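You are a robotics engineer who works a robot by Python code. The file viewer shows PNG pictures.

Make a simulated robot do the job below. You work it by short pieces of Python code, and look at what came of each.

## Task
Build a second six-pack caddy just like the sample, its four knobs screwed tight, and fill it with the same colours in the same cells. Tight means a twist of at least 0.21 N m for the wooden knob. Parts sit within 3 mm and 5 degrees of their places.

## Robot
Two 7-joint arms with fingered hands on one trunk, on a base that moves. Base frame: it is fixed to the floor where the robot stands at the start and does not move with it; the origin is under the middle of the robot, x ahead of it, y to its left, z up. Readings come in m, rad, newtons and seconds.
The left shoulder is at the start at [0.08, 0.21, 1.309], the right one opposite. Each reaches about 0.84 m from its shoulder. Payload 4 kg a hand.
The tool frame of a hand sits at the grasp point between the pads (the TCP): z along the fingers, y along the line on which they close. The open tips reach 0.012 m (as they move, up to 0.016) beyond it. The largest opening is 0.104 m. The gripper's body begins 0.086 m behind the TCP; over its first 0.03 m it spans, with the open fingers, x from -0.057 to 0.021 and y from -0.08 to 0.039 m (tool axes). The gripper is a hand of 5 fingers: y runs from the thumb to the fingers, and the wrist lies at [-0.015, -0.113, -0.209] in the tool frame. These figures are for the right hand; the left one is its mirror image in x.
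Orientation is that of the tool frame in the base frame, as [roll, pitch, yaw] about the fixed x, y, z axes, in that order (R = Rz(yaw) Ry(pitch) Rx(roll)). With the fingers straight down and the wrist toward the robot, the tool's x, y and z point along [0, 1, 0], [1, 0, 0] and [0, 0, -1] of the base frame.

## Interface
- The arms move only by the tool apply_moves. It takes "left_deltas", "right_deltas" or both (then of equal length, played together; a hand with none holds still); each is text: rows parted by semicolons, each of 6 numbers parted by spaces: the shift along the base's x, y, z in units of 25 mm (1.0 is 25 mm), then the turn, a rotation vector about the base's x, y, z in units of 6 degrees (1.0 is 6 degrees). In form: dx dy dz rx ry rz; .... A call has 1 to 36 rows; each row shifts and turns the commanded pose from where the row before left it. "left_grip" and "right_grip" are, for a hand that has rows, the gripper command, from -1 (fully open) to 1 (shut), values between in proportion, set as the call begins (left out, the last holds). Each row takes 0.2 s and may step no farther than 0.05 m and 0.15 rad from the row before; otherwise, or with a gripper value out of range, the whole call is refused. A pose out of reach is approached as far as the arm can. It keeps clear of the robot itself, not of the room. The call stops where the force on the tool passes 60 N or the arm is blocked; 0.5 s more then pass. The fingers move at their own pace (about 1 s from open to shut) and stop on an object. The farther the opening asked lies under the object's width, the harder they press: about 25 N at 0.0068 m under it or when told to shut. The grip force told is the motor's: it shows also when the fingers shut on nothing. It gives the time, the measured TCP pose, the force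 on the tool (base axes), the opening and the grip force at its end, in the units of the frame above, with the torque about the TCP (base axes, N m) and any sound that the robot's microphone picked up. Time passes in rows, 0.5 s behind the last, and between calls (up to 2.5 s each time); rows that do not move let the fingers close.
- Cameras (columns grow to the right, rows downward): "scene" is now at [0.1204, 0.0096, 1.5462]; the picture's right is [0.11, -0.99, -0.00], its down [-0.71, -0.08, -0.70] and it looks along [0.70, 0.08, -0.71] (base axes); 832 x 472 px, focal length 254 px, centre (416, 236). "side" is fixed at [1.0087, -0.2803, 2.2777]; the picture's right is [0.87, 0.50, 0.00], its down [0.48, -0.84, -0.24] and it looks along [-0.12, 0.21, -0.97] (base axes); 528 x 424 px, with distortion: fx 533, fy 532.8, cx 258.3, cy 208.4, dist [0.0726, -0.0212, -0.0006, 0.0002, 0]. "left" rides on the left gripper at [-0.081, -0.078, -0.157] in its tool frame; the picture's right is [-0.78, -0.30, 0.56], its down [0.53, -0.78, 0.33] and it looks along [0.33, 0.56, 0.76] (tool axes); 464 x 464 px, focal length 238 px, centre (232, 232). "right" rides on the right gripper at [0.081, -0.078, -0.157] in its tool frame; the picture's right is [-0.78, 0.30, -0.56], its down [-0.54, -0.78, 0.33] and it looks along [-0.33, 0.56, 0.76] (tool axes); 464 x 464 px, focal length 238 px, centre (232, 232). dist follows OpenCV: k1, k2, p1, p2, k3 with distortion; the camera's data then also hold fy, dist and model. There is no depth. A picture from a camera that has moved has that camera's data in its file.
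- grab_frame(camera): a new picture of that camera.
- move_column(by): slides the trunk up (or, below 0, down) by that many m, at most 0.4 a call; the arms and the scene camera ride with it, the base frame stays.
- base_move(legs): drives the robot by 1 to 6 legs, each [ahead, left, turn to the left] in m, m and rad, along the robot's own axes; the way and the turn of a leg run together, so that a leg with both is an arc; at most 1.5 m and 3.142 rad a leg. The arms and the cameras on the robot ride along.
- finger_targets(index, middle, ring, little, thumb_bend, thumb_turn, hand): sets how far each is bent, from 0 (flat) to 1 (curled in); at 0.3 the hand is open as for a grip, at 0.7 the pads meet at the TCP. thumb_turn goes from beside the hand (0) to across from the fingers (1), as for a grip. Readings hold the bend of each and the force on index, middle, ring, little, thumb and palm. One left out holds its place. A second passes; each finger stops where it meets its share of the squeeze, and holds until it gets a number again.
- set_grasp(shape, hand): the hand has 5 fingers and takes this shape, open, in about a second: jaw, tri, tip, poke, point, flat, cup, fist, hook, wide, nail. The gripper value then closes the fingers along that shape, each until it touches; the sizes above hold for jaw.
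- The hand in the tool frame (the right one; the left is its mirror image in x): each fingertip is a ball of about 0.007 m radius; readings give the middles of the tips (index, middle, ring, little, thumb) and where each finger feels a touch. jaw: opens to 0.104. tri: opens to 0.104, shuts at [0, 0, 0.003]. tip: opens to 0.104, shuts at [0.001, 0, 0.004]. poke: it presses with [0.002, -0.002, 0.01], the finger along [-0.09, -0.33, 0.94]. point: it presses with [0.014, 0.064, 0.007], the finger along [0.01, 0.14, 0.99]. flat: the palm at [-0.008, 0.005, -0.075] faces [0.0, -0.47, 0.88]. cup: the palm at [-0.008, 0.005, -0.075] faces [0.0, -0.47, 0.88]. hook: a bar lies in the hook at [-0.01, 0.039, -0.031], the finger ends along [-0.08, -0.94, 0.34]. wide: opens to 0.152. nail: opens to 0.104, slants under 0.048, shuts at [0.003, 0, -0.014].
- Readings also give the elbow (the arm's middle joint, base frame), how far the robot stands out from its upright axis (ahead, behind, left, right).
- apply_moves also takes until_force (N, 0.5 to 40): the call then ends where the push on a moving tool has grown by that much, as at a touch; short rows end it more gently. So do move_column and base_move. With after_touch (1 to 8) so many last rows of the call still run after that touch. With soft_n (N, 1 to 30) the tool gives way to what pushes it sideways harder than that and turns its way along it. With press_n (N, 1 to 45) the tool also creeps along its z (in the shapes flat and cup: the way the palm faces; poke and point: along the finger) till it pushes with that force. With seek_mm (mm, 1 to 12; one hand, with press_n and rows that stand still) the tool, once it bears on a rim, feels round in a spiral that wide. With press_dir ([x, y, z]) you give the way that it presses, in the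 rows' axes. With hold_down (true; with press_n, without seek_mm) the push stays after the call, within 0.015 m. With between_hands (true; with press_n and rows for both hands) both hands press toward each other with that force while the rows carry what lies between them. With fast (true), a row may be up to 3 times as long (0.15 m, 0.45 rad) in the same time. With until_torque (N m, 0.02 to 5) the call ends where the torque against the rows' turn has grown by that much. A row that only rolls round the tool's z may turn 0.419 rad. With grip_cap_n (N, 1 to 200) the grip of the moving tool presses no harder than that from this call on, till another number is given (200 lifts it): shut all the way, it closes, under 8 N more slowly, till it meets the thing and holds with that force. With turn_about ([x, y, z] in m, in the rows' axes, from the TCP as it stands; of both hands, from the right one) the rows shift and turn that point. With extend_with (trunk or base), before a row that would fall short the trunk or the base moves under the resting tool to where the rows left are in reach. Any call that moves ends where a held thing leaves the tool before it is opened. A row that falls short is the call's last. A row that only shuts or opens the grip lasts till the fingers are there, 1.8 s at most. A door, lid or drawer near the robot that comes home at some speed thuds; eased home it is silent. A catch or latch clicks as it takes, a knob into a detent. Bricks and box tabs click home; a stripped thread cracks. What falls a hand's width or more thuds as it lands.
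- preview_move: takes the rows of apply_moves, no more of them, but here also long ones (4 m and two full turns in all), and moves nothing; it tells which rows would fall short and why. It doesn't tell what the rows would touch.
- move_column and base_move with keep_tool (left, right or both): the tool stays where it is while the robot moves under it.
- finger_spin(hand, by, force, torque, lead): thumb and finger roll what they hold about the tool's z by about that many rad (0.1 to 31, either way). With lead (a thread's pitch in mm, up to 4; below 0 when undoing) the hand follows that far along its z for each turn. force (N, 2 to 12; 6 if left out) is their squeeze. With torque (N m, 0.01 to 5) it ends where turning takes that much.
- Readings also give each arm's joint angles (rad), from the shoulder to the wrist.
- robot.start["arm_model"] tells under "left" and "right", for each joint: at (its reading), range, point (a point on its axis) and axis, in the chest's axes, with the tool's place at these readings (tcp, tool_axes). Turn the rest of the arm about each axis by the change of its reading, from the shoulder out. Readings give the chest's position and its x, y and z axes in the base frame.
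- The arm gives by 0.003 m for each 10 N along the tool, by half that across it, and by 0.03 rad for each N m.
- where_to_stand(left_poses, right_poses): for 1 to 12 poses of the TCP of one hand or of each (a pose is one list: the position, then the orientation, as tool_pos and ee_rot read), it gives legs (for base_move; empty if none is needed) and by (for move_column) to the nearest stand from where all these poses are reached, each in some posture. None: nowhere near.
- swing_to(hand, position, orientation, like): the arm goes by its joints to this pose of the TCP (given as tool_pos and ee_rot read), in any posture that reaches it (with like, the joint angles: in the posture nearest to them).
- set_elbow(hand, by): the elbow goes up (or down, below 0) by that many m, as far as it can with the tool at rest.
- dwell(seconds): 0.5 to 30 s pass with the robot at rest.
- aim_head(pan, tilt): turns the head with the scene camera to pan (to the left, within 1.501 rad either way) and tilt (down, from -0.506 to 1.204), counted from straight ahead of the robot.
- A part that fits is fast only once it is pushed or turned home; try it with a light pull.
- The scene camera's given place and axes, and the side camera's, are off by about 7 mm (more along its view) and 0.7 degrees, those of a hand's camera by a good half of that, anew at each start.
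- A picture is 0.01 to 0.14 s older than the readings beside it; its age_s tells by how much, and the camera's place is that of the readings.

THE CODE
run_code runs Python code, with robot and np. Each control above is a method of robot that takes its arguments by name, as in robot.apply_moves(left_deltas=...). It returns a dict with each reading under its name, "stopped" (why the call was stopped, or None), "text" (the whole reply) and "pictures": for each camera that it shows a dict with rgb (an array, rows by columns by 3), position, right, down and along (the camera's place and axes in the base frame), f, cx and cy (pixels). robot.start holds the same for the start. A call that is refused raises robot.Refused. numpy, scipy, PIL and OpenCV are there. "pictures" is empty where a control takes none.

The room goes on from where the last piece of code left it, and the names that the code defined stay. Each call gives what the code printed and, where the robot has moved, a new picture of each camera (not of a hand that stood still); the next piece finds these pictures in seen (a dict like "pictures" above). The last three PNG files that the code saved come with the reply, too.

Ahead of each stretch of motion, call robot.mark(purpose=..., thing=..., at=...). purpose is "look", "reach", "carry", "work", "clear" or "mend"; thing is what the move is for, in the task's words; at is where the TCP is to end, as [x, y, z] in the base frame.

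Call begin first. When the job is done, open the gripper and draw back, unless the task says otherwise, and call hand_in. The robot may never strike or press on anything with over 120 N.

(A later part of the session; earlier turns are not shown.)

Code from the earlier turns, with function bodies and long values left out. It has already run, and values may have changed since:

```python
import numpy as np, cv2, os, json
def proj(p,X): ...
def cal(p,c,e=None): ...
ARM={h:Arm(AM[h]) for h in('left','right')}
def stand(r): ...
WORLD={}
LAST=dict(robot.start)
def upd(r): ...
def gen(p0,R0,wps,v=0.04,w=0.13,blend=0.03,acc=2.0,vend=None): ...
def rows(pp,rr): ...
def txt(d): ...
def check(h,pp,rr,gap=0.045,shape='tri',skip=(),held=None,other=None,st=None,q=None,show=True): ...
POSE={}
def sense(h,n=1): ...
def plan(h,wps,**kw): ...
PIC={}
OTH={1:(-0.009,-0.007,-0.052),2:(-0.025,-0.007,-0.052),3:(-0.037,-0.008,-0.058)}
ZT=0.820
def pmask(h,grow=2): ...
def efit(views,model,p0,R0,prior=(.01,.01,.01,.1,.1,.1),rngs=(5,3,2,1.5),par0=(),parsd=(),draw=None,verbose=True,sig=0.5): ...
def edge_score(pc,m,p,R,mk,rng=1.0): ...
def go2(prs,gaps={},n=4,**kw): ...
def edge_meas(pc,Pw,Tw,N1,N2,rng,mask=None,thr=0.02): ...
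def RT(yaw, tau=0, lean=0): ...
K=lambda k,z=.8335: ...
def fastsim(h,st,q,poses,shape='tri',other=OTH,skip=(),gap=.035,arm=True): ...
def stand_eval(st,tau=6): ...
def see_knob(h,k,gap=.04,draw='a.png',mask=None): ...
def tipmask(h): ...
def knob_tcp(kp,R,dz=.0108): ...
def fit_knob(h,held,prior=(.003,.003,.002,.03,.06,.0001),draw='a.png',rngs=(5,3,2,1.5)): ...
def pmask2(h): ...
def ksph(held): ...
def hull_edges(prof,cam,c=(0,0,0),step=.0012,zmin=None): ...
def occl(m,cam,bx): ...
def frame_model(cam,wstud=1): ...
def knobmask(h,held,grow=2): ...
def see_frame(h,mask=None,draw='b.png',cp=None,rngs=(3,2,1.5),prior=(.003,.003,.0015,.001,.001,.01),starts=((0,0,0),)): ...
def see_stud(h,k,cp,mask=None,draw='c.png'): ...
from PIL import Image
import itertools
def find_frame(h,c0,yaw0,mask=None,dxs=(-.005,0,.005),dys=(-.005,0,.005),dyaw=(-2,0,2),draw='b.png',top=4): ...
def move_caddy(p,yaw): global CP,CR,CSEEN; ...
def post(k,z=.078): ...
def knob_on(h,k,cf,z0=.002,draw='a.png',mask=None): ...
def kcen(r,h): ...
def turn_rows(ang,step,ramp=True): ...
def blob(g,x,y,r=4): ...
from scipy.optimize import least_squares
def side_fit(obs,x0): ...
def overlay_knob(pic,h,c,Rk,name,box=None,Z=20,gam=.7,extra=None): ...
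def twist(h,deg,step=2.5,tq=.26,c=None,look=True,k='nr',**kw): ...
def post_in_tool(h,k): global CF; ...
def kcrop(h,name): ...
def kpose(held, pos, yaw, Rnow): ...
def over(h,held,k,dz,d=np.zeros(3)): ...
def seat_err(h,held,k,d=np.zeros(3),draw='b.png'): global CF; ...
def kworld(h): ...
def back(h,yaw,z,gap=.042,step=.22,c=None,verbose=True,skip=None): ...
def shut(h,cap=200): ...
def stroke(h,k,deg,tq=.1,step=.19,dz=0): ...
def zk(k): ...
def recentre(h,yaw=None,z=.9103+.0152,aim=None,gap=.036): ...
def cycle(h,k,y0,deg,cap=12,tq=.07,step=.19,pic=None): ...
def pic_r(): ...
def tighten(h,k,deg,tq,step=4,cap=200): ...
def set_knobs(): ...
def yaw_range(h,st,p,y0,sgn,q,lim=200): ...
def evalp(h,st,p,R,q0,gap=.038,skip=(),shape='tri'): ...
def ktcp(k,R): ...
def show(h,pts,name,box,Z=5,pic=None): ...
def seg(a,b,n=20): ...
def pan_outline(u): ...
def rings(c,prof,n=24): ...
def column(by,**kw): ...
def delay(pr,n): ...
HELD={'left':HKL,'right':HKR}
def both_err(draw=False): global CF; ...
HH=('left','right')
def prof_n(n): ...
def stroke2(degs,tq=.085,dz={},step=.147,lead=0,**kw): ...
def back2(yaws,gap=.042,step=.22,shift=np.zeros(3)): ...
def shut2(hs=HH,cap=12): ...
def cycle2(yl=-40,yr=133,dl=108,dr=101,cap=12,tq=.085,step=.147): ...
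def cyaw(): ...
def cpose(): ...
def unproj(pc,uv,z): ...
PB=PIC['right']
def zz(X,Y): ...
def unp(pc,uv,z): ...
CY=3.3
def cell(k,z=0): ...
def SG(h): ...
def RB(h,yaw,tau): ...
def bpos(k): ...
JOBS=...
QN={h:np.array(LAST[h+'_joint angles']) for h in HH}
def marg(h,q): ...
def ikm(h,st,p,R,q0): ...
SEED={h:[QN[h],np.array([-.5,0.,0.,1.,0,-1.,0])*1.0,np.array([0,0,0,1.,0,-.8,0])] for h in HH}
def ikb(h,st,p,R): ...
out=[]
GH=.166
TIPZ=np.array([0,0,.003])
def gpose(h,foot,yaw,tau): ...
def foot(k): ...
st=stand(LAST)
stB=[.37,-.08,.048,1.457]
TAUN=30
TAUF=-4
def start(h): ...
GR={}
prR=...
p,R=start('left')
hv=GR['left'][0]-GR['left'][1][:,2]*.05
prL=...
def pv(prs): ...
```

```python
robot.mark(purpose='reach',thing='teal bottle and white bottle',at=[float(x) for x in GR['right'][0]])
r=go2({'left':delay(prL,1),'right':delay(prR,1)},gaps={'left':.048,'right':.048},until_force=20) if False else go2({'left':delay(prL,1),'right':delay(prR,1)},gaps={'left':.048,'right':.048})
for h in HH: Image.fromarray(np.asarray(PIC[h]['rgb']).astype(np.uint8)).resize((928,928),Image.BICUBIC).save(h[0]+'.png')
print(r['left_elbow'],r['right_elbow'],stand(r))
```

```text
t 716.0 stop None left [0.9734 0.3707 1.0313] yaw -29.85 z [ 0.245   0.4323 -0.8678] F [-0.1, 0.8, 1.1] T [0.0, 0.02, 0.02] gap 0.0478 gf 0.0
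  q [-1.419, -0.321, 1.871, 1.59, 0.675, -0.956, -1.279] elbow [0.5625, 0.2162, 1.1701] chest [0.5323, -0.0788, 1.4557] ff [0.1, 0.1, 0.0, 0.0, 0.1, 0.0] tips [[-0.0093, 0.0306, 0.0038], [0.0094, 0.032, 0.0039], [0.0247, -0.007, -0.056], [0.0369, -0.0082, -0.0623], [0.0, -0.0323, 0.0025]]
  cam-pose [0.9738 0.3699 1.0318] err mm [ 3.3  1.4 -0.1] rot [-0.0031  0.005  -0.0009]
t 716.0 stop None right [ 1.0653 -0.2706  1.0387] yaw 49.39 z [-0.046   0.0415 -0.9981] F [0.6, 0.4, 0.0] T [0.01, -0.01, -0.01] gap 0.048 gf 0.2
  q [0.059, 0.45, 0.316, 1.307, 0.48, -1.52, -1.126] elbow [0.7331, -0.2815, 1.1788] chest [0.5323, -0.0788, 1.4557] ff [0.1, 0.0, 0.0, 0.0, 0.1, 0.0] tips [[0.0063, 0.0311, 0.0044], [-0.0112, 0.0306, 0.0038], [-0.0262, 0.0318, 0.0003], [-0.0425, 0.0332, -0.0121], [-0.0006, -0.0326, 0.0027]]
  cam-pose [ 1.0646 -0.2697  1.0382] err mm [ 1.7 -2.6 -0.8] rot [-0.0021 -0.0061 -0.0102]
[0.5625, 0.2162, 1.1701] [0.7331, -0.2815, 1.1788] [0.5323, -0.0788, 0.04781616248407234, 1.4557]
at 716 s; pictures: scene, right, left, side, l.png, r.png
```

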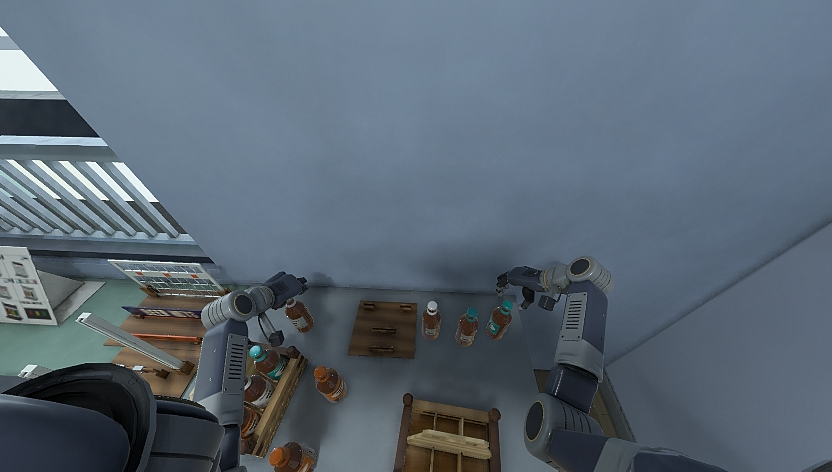

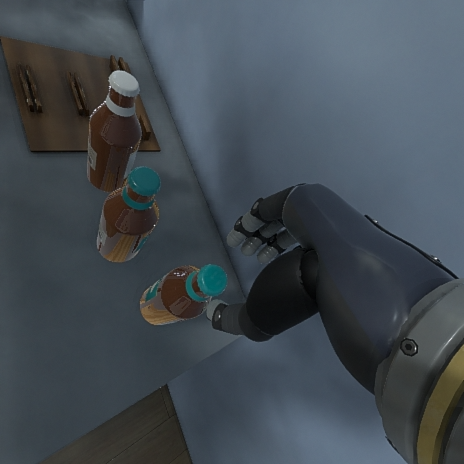

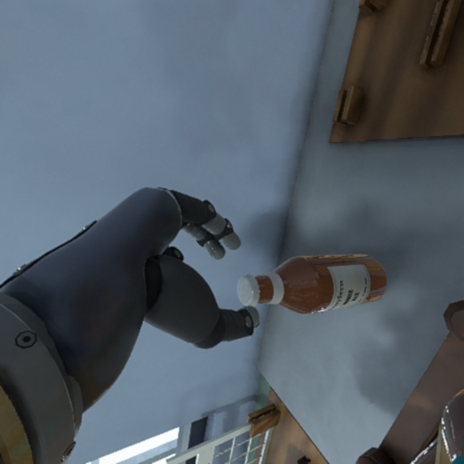

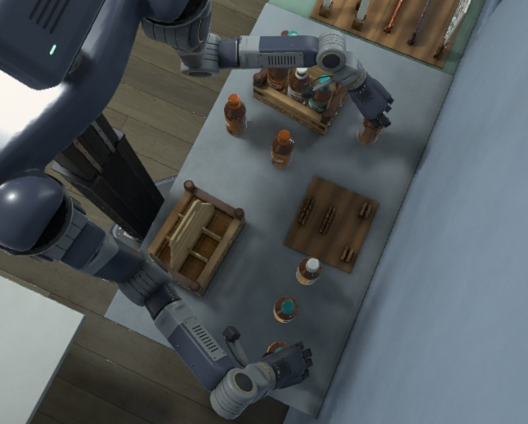

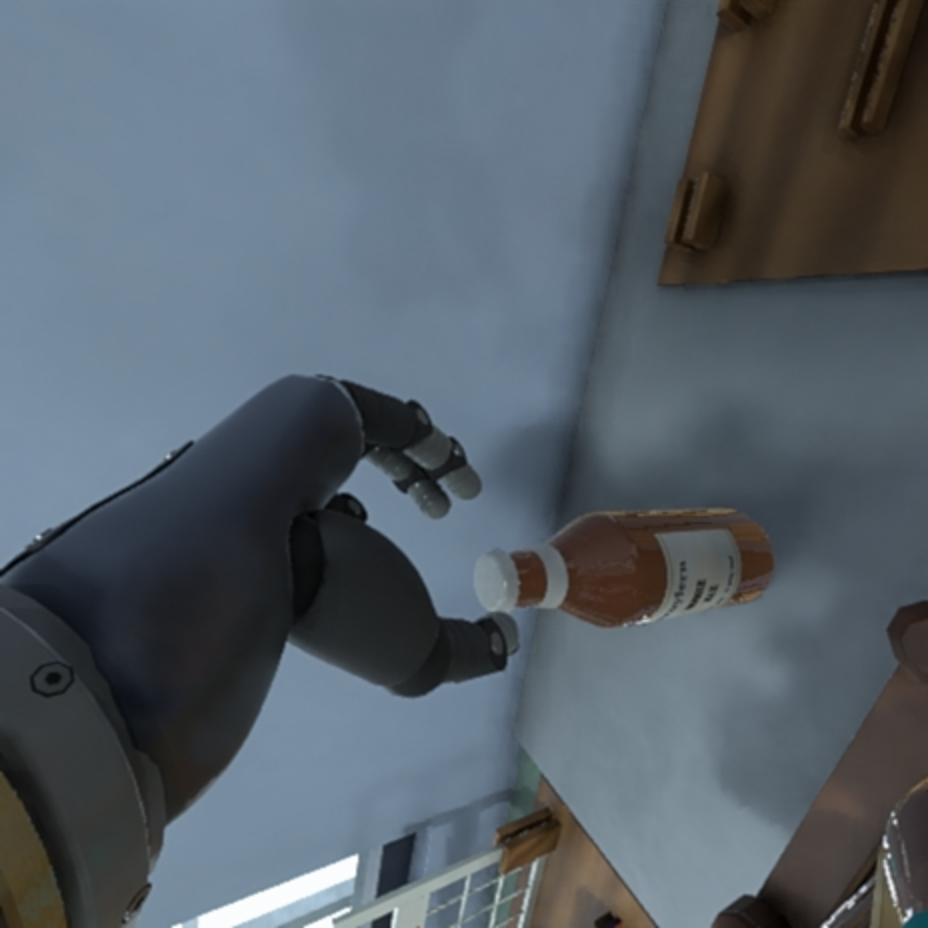

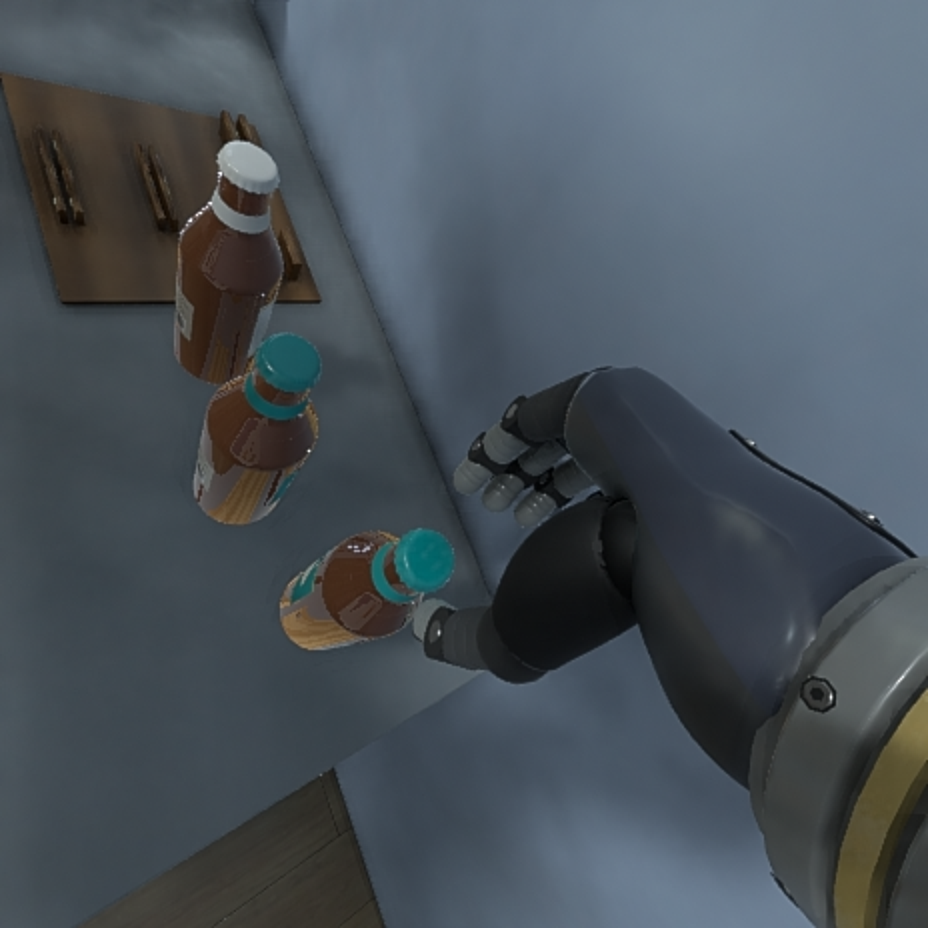

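```python
BPAR=np.array([.030,.112,.0146,.149,.159,.0152,.177,.184,.0128,.0])
def bprof(par=None):
    rb,z1,rn,z2,z3,rc,z4,z5,rn2,ch=BPAR if par is None else par
    return [(rb-ch,0),(rb,ch+1e-4),(rb,z1),(rn,z2),(rn,z3),(rn2,z4),(rc,z4+1e-4),(rc-.0008,z5)]
def bottle_model(cam,par=None,ref=None):
    pr=bprof(par);p0=bprof(ref);P_=[];T=[];az=np.arctan2(cam[1],cam[0]);D=np.hypot(cam[0],cam[1])
    def half(r,z,s):  # half angle of the part that faces the camera, s=dr/dz
        return np.arccos(np.clip((r+s*(cam[2]-z))/D,-1,1))
    def hidden(q,pr_):  # ray from q to the camera meets the solid
        t=np.linspace(.0015,.2,130);d=cam-q;d=d/np.linalg.norm(d,axis=1)[:,None];X=q[:,None]+d[:,None]*t[None,:,None]
        rr=np.interp(X[...,2],[p[1] for p in pr_],[p[0] for p in pr_],left=-1,right=-1);return (np.hypot(X[...,0],X[...,1])<rr-.0002).any(1)
    def build(pr):
        P_=[];T=[]
        for j,n in ((1,40),(2,10),(3,4),(4,6),(6,3)):
            (r0,z0),(r1,z1)=pr[j],pr[j+1];(a0,b0),(a1,b1)=p0[j],p0[j+1];hs=half(a0,b0,(a1-a0)/(b1-b0))
            for sg in (1,-1):
                a=az+sg*hs;t=(np.arange(n)+.5)/n;A=np.array([r0*np.cos(a),r0*np.sin(a),z0]);B_=np.array([r1*np.cos(a),r1*np.sin(a),z1])
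                P_.append(A+t[:,None]*(B_-A));T.append(np.tile((B_-A)/np.linalg.norm(B_-A),(n,1)))
        def arc(j,a0,a1,n):
            a=az+np.linspace(a0,a1,n);r,z=pr[j];P_.append(np.stack([r*np.cos(a),r*np.sin(a),np.full(n,z)],1));T.append(np.stack([-np.sin(a),np.cos(a),0*a],1))
        hb=half(p0[1][0],0,0);arc(1,-hb,hb,30)
        hc=half(*p0[2],(p0[3][0]-p0[2][0])/(p0[3][1]-p0[2][1]))
        arc(2,hb,hc,10);arc(2,-hc,-hb,10)
        hn=half(*p0[3],0);arc(3,-hn,hn,16);arc(4,-hn,hn,16);arc(6,-hn,hn,16);arc(7,hn,2*np.pi-hn,20)
        return np.vstack(P_),np.vstack(T)
    Q,_=build(p0);ok=~hidden(Q,p0);P_,T=build(pr);P_=P_[ok];T=T[ok];N=cam-P_;N/=np.linalg.norm(N,axis=1)[:,None];return [P_,T,N,N.copy()]
def fit_bottle(h,p0,R0=np.eye(3),prior=(.004,.004,.0007,.002,.002,1e-4),mask=None,draw=None,pic=None,rngs=(4,3,2,1.5),off=(0,),hand=True,piv=0):
    pc=cal(pic or PIC[h],h);mk=(pmask(h)|tipmask(h)) if hand else np.zeros(pc['rgb'].shape[:2],bool)
    if mask is not None: mk=mk|mask
    def M(p,R):
        m=bottle_model(R.T@(pc['position']-p));m[0]=m[0]-[0,0,piv];return m
    res=[]
    for dx,dy in itertools.product(off,off):
        p=np.array(p0)+[dx,dy,0];m=M(p,R0);q,R,_=efit([(pc,mk)],m,p+R0[:,2]*piv,R0,prior=prior,rngs=rngs,verbose=False);res.append((edge_score(pc,m,q,R,mk),q-R[:,2]*piv,R))
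    s_,p,R=max(res,key=lambda x:x[0]);q,R,_=efit([(pc,mk)],M(p,R),p+R[:,2]*piv,R,prior=prior,rngs=(1.5,1.5),draw=[draw] if draw else None,verbose=False);p=q-R[:,2]*piv
    print('bottle',h,'foot',p,'tilt deg',np.round(np.degrees(R[:2,2]),2),'score',round(s_));return p,R
bT2=fit_bottle('right',foot('T2'),draw='r.png',off=(-.003,.003));bW2=fit_bottle('left',foot('W2'),draw='l.png',off=(-.003,.003))
bW1=fit_bottle('right',foot('W1'),draw='k.png',off=(-.003,.003));bT1=fit_bottle('right',foot('T1'),off=(-.003,.003))
```

```text
bottle right foot [ 1.0649 -0.2684  0.8207] tilt deg [0.16 0.03] score 121
bottle left foot [0.9871 0.3963 0.8215] tilt deg [ 0.48 -0.01] score 114
bottle right foot [ 1.0288 -0.044   0.8221] tilt deg [ 0.2  -0.19] score 126
bottle right foot [ 1.0251 -0.1623  0.819 ] tilt deg [0.01 0.02] score 150
at 716 s; pictures: r.png, l.png, k.png
```

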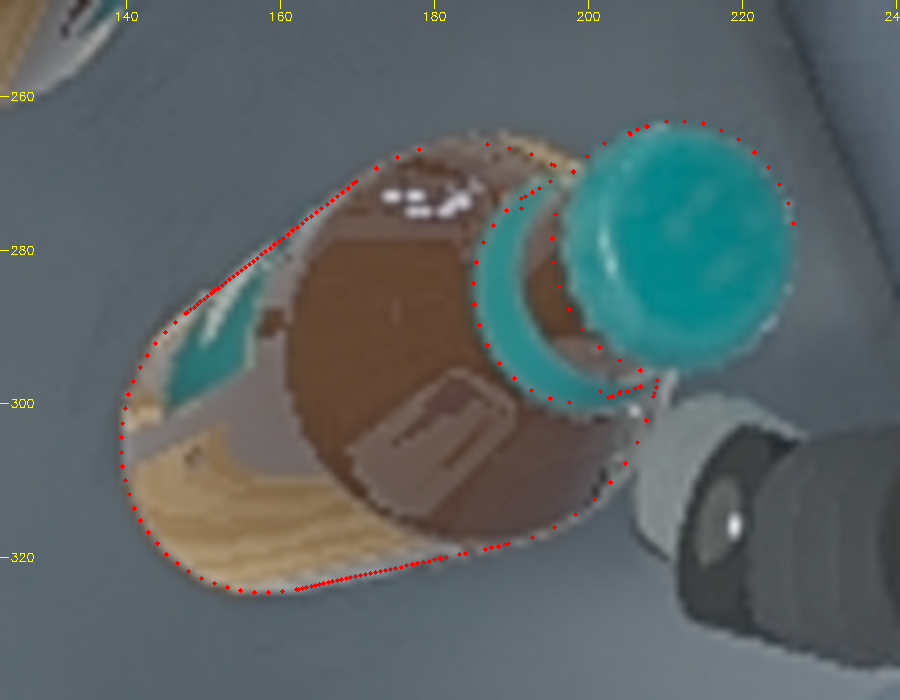

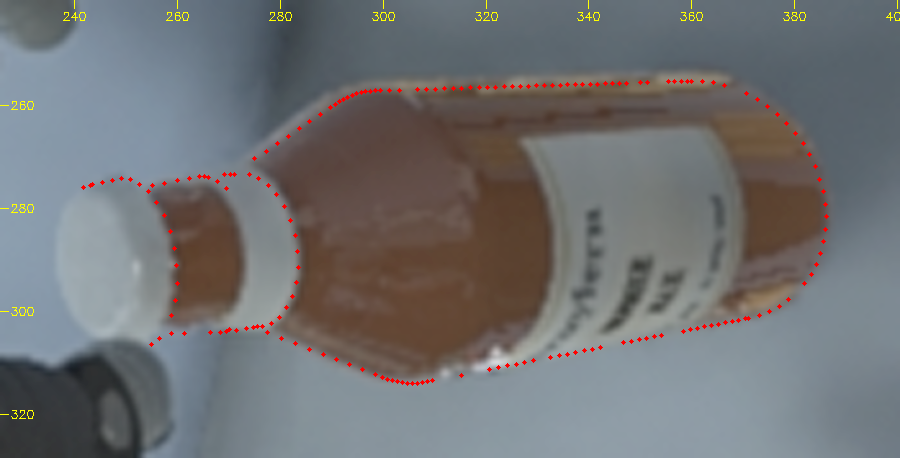

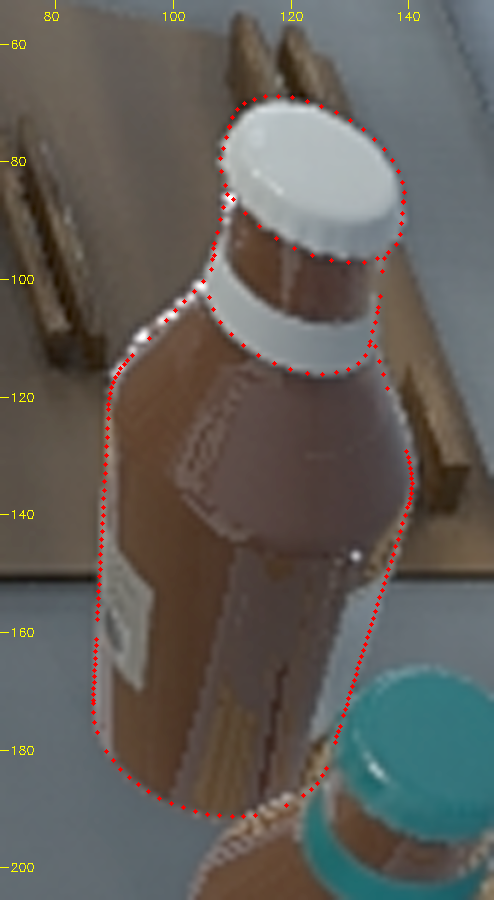

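```python
BV=[(cal(PIC['right'],'right'),pmask('right')|tipmask('right'),bT2[0]),(cal(PIC['right'],'right'),pmask('right')|tipmask('right'),bW1[0]),(cal(PIC['right'],'right'),pmask('right')|tipmask('right'),bT1[0]),(cal(PIC['left'],'left'),pmask('left')|tipmask('left'),bW2[0]),(cal(PB,'right'),pmask('right'),bW1[0])]
par=np.array([.030,.112,.0146,.149,.163,.0148,.179,.184,.0128,.0]);pos=np.array([[*v[2][:2],ZT+.0005] for v in BV]);pos0=pos.copy();par0=par.copy()
psd=np.array([.001,.003,.001,.003,.003,.001,.003,.003,.001,1e-5])
for rng in (3,2.5,2,1.5,1.5):
    ref=par.copy();cams=[v[0]['position']-p for v,p in zip(BV,pos)];ms=[]
    for (pc,mk,_),p,cm in zip(BV,pos,cams):
        m=bottle_model(cm,par,ref);ms.append(edge_meas(pc,m[0]+p,m[1],m[2],m[3],rng,mk))
    def f(x):
        pr=x[:10];ps=x[10:].reshape(-1,3);e=[]
        for (pc,mk,_),p,cm,(v,tg,nn,w) in zip(BV,ps,cams,ms):
            e.append((((proj(pc,bottle_model(cm,pr,ref)[0]+p)-tg)*nn).sum(1)*w)[v]/.5)
        e=np.concatenate(e);return np.concatenate([np.sign(e)*np.sqrt(np.log1p(e**2)),(pr-par0)/psd,((ps-pos0)/[.005,.005,.0005]).ravel()])
    s=least_squares(f,np.concatenate([par,pos.ravel()]),x_scale=.001,max_nfev=12);par=s.x[:10];pos=s.x[10:].reshape(-1,3)
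print(np.round(par*1e3,2),pos);BPAR=par.copy();BPAR[9]=0
bT2=fit_bottle('right',pos[0],draw='r.png');bW2=fit_bottle('left',pos[3],draw='l.png');bW1=fit_bottle('right',pos[1],draw='k.png');bT1=fit_bottle('right',pos[2])
```

```text
[ 30.1  117.12  14.94 150.96 163.86  14.99 179.99 183.7   11.32  -0.  ] [[ 1.065  -0.2682  0.8206]
 [ 1.0291 -0.0455  0.8214]
 [ 1.0251 -0.1626  0.8198]
 [ 0.9885  0.3951  0.8201]
 [ 1.037  -0.0429  0.8207]]
bottle right foot [ 1.065  -0.2683  0.8206] tilt deg [0.06 0.07] score 133
bottle left foot [0.9891 0.395  0.8196] tilt deg [-0.11  0.17] score 121
bottle right foot [ 1.0287 -0.0457  0.8227] tilt deg [ 0.03 -0.42] score 172
bottle right foot [ 1.0251 -0.1622  0.8191] tilt deg [ 0.11 -0.05] score 159
at 716 s; pictures: r.png, l.png, k.png
```

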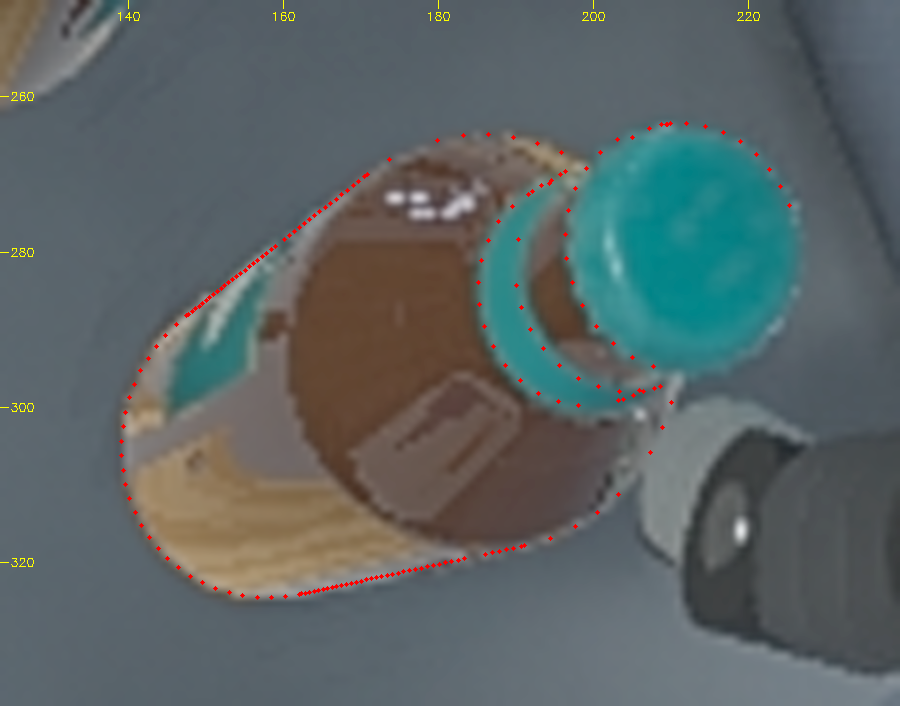

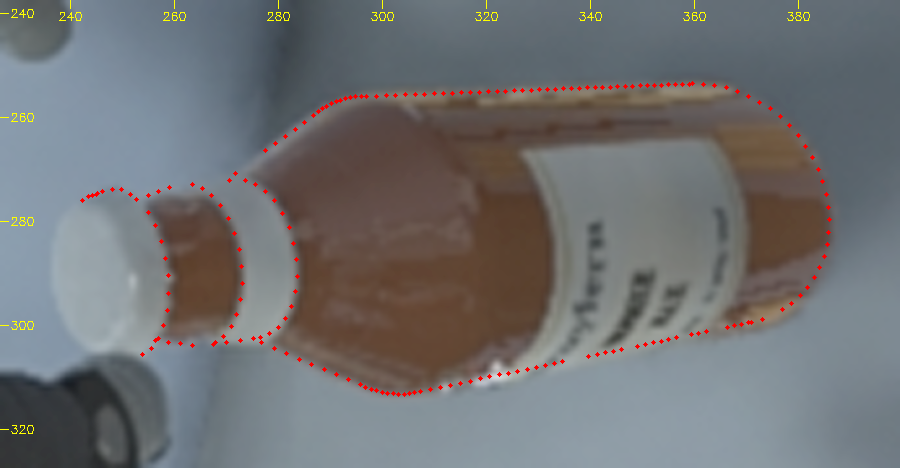

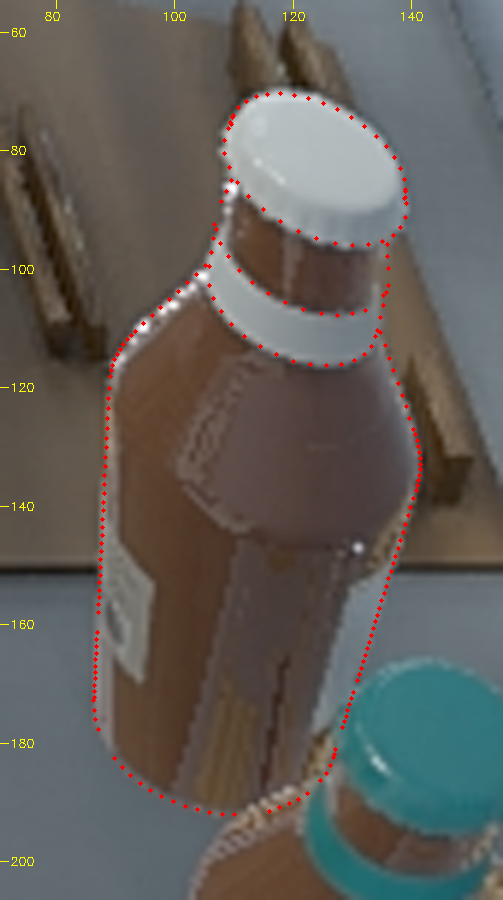

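```python
def setb(k,p): WORLD[k]=('rev',[float(p[0]),float(p[1]),float(p[2]) if len(p)>2 else ZT],np.array([[.0305,0],[.0305,.117],[.015,.151],[.015,.184],[0,.184]]))
setb('T2',[1.065,-.2683]);setb('W2',[.9885,.3952]);setb('W1',[1.0288,-.0455]);setb('T1',[1.0251,-.1624])
GR['right']=gpose('right',foot('T2'),50,TAUF);GR['left']=gpose('left',foot('W2'),-30,TAUN)
robot.mark(purpose='reach',thing='teal bottle and white bottle',at=[float(x) for x in GR['right'][0]])
r=upd(robot.set_grasp(shape='tri',hand='right'));POSE.clear()
for h in HH: sense(h,2)
prs={h:plan(h,[GR[h]],v=.018,acc=1.5) for h in HH}
r=go2(prs,gaps={'right':.048})
def neck_in_hand(h,k,draw=None):
    p,R=fit_bottle(h,foot(k),draw=draw);n=p+R[:,2]*GH;d=POSE[h][1].T@(n-POSE[h][0]);print('   neck in tool mm',np.round(d*1e3,1));return p,R,d
nT=neck_in_hand('right','T2','r.png');nW=neck_in_hand('left','W2','l.png')
```

```text
t 719.2 stop None left [0.9872 0.3948 0.9884] yaw -30.11 z [ 0.2502  0.4383 -0.8633] F [0.1, 0.2, -1.2] T [-0.01, -0.03, -0.04] gap 0.0478 gf 0.0
  q [-1.511, -0.4, 1.88, 1.379, 0.787, -0.785, -1.349] elbow [0.5702, 0.2431, 1.1787] chest [0.5323, -0.0787, 1.4557] ff [0.0, 0.0, 0.0, 0.1, 0.1, 0.0] tips [[-0.0093, 0.0306, 0.0038], [0.0094, 0.032, 0.0039], [0.0247, -0.007, -0.056], [0.0369, -0.0082, -0.0623], [0.0, -0.0323, 0.0025]]
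  cam-pose [0.9874 0.3951 0.9894] err mm [-0.4  1.2  0.8] rot [ 0.0059 -0.0022 -0.0006]
t 719.2 stop None right [ 1.0643 -0.2685  0.9888] yaw 50.00 z [-0.0564  0.0401 -0.9976] F [-0.5, 0.4, -0.2] T [-0.01, 0.0, 0.03] gap 0.0463 gf 0.0
  q [0.065, 0.431, 0.314, 1.168, 0.492, -1.398, -1.208] elbow [0.7247, -0.2823, 1.1733] chest [0.5323, -0.0787, 1.4557] ff [0.0, 0.1, 0.0, 0.0, 0.1, 0.1] tips [[0.0097, 0.0303, 0.0038], [-0.0088, 0.0314, 0.0039], [-0.0251, -0.0071, -0.055], [-0.0365, -0.0077, -0.0605], [-0.0006, -0.0306, 0.0027]]
  cam-pose [ 1.0631 -0.2677  0.9888] err mm [-2.   0.7 -0.2] rot [-0.0054  0.0031 -0.0004]
bottle right foot [ 1.0643 -0.2681  0.8214] tilt deg [-0.02  0.05] score 117
   neck in tool mm [-1.1  0.6  1.3]
bottle left foot [0.9896 0.3978 0.8197] tilt deg [ 0.41 -0.11] score 91
   neck in tool mm [1.4 1.8 5.1]
at 719 s; pictures: scene, right, left, side, r.png, l.png
```

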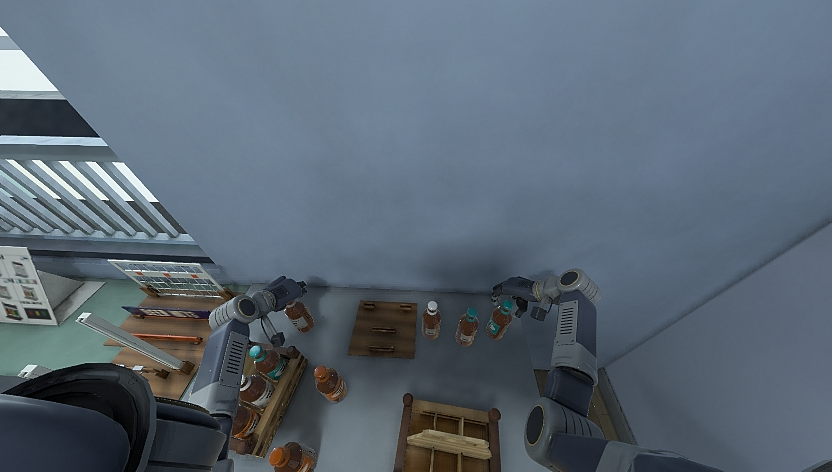

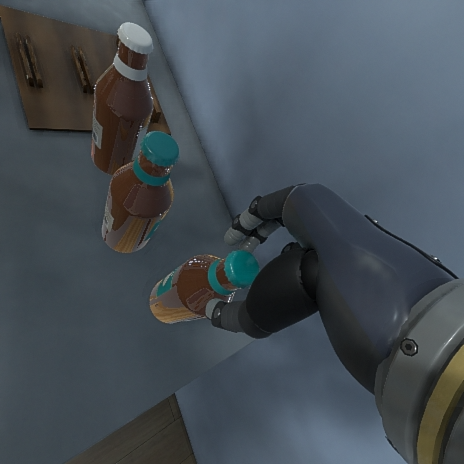

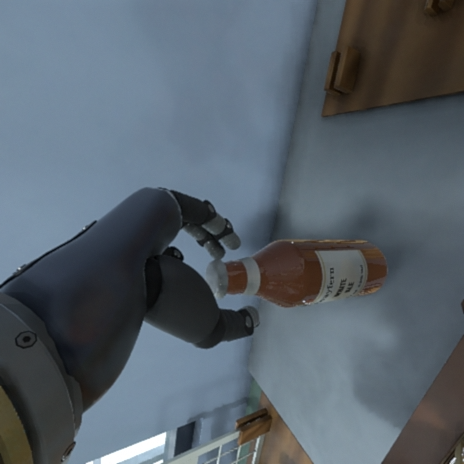

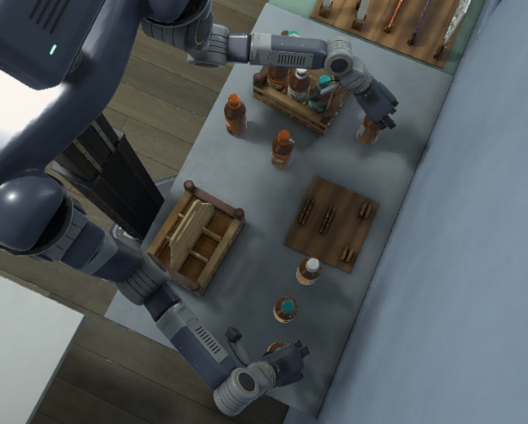

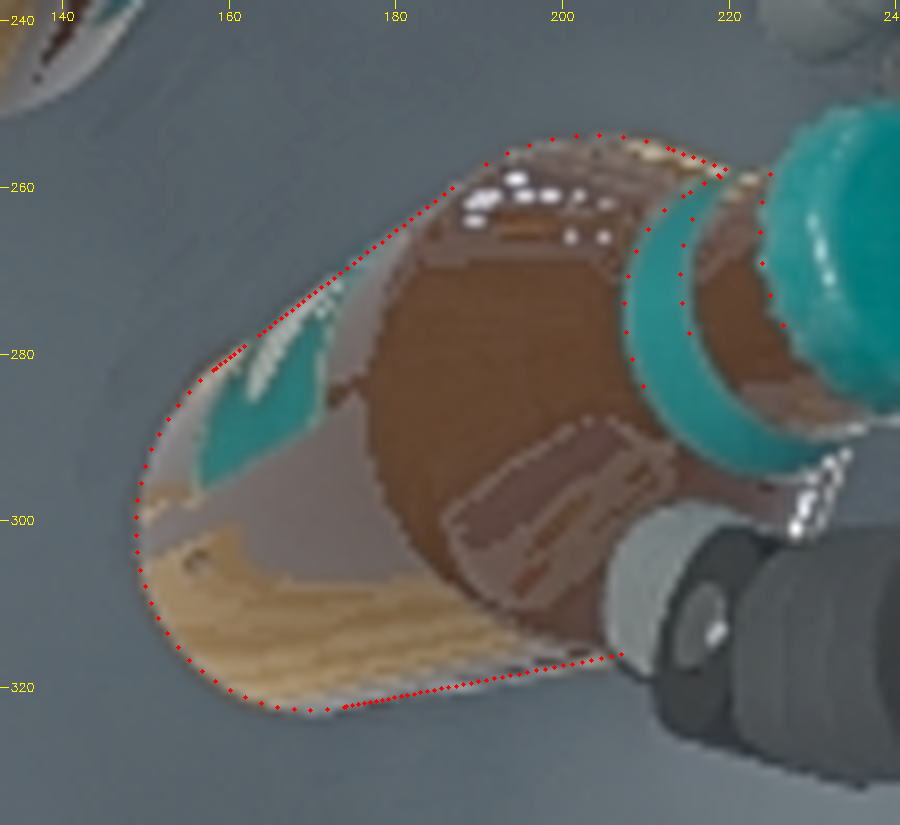

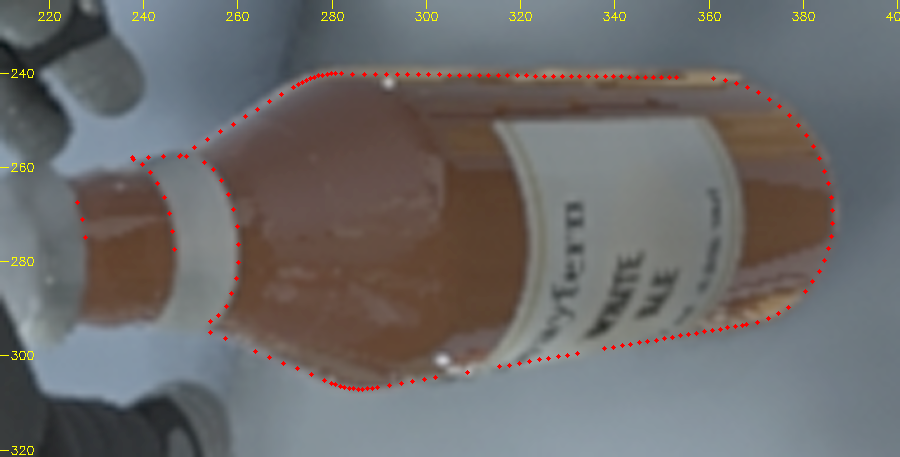

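```python
def shutb(hs,cap=16):
    a={}
    for h in hs: a[h+'_deltas']=txt(np.zeros((1,6)));a[h+'_grip']=1
    r=upd(robot.apply_moves(**a,grip_cap_n=cap));POSE.clear();print('shut',r['t'],r['stopped'])
    for h in hs:
        PIC[h]=sense(h,4);print(h,'gap',r[h+'_finger_gap'],'gf',r[h+'_grip_force'],'ff',r[h+'_finger forces'],'F',r[h+'_ft_force'],'\n   tips',np.array(r[h+'_fingertips'])[[0,1,4]].tolist(),'touch',r[h+'_touch'])
    return r
r=shutb(HH,16)
def in_hand(h,p0=None,R0=None,draw=None,prior=(.002,.002,.002,.03,.03,1e-4),mask=None,off=(0,)):
    pt,Rt=POSE[h]
    if p0 is None: p0=pt+Rt@HELD[h][0];R0=Rt@HELD[h][1]
    p,R=fit_bottle(h,p0,R0,prior=prior,draw=draw,piv=GH,mask=mask,off=off)
    print('   neck in tool mm',np.round(Rt.T@(p+R[:,2]*GH-pt)*1e3,1),'foot in tool',np.round(Rt.T@(p-pt)*1e3,1));return Rt.T@(p-pt),Rt.T@R
HELD={}
HELD['right']=in_hand('right',foot('T2'),np.eye(3),'r.png');HELD['left']=in_hand('left',foot('W2'),np.eye(3),'l.png')
```

```text
shut 720.7 None
left gap 0.0238 gf 10.5 ff [0.5, 1.2, 0.0, 0.1, 1.1, 0.0] F [0.6, 0.6, -0.6] 
   tips [[-0.009, 0.0189, 0.0044], [0.0096, 0.0135, 0.0037], [0.0003, -0.0233, 0.0023]] touch [[-0.0067, 0.0129, 0.0064], [0.005, 0.0085, 0.0032], None, None, [-0.0018, -0.0168, 0.0023]]
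right gap 0.0241 gf 13.5 ff [2.3, 1.9, 0.1, 0.1, 4.6, 0.0] F [-0.6, -0.6, 0.3] 
   tips [[0.0082, 0.0177, 0.0037], [-0.0091, 0.0182, 0.003], [0.0005, -0.0207, 0.0032]] touch [[0.0057, 0.0118, 0.0044], [-0.0076, 0.0128, 0.004], None, None, [0.0009, -0.0157, 0.0027]]
bottle right foot [ 1.0642 -0.2681  0.8212] tilt deg [0.04 0.13] score 121
   neck in tool mm [-1.   0.5  1.6] foot in tool [-12.6   1.2 167.2]
bottle left foot [0.9888 0.3965 0.822 ] tilt deg [-0.18 -0.4 ] score 102
   neck in tool mm [-0.1  0.2  1.5] foot in tool [-82.9   0.1 145.4]
at 721 s; pictures: scene, right, left, side, r.png, l.png
```

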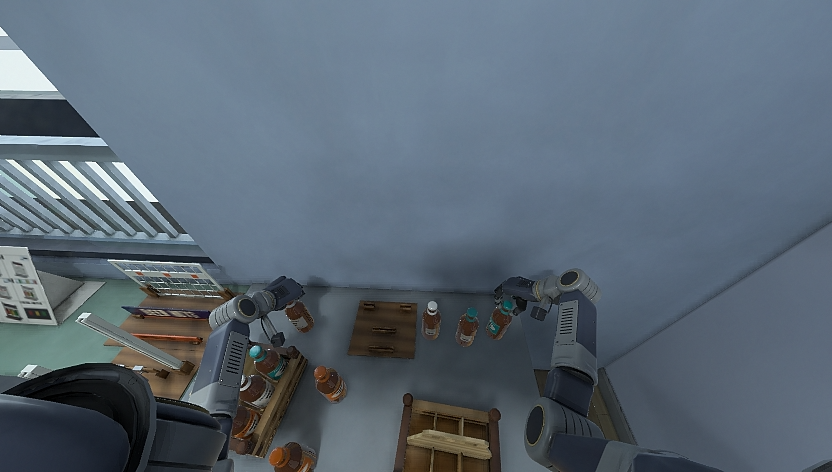

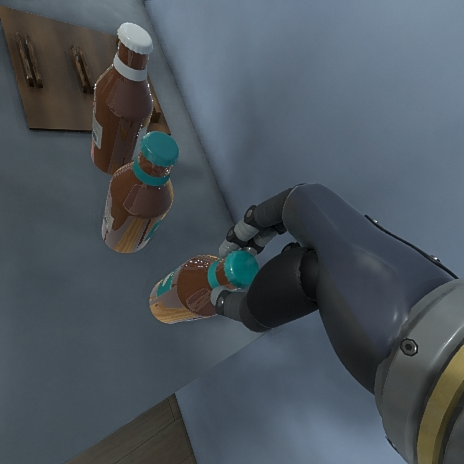

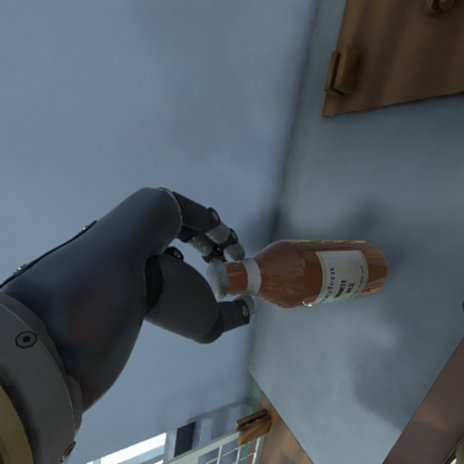

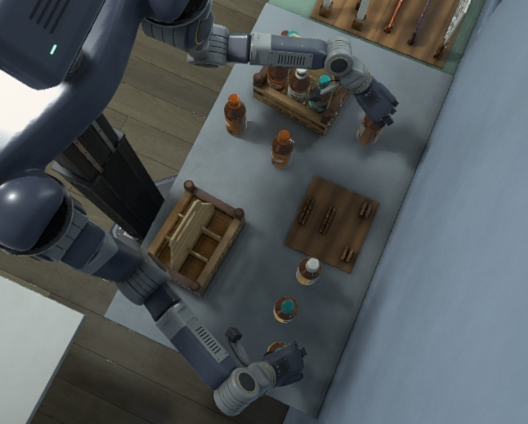

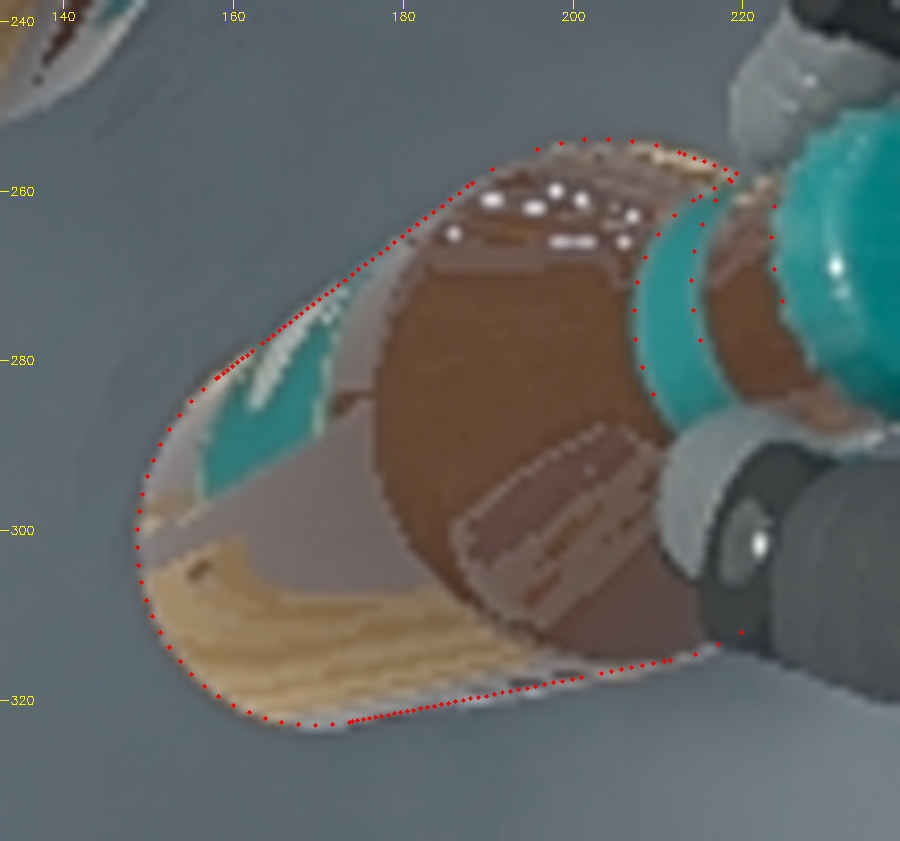

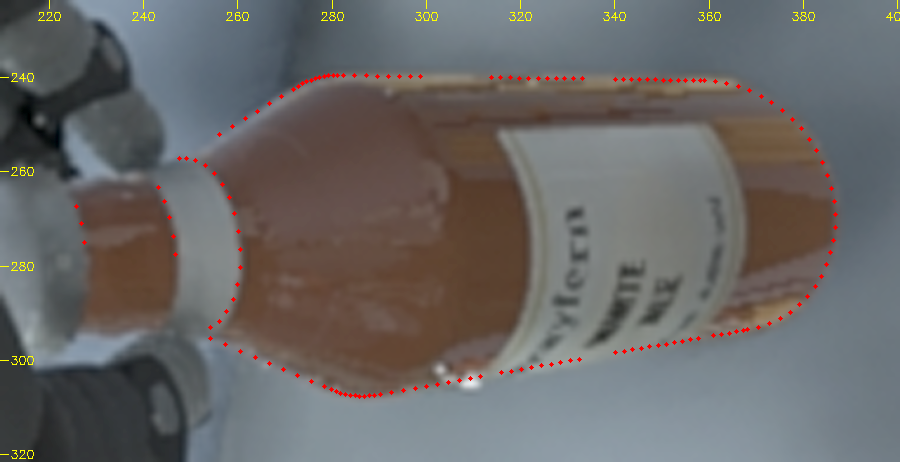

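```python
r=upd(robot.dwell(seconds=.5));POSE.clear()
for h in HH:
    PIC[h]=sense(h,4);print(h,'gap',r[h+'_finger_gap'],'gf',r[h+'_grip_force'],'ff',r[h+'_finger forces'],'F',r[h+'_mean force'],'\n   tips',np.array(r[h+'_fingertips'])[[0,1,4]].tolist(),'touch',r[h+'_touch'])
    HELD[h]=in_hand(h,draw=h[0]+'.png')
BS=np.vstack([rings((0,0,0),[(.0305,z)],20) for z in np.linspace(0,.117,9)]+[rings((0,0,0),[(.015,0),(.022,.134),(.015,.151),(.015,.184)],10)])
def heldm(h): return (BS@HELD[h][1].T+HELD[h][0],np.zeros(len(BS)))
```

```text
left gap 0.0227 gf 10.3 ff [5.9, 3.9, 0.0, 0.1, 9.0, 0.0] F [0.57, 0.61, 0.36] 
   tips [[-0.0087, 0.0188, 0.0041], [0.009, 0.0133, 0.0033], [-0.0001, -0.0201, 0.0022]] touch [[-0.0071, 0.0133, 0.0054], [0.0063, 0.0102, 0.0017], None, None, [-0.0021, -0.0149, 0.002]]
bottle left foot [0.9901 0.3986 0.8174] tilt deg [1.08 0.14] score 94
   neck in tool mm [2.4 3.1 8.2] foot in tool [-83.1   0.7 150.5]
right gap 0.0218 gf 15.5 ff [5.9, 7.5, 0.1, 0.0, 12.7, 0.0] F [-0.01, -0.43, 0.22] 
   tips [[0.0089, 0.0161, 0.0035], [-0.0086, 0.0176, 0.0043], [0.0005, -0.0197, 0.0035]] touch [[0.0065, 0.0123, 0.0039], [-0.0068, 0.0146, 0.0075], None, None, [0.0007, -0.0158, 0.0028]]
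bottle right foot [ 1.0643 -0.268   0.8212] tilt deg [0.05 0.13] score 123
   neck in tool mm [-0.9  0.9  1.8] foot in tool [-12.3   1.4 167.4]
at 721 s; pictures: scene, side, l.png, r.png
```

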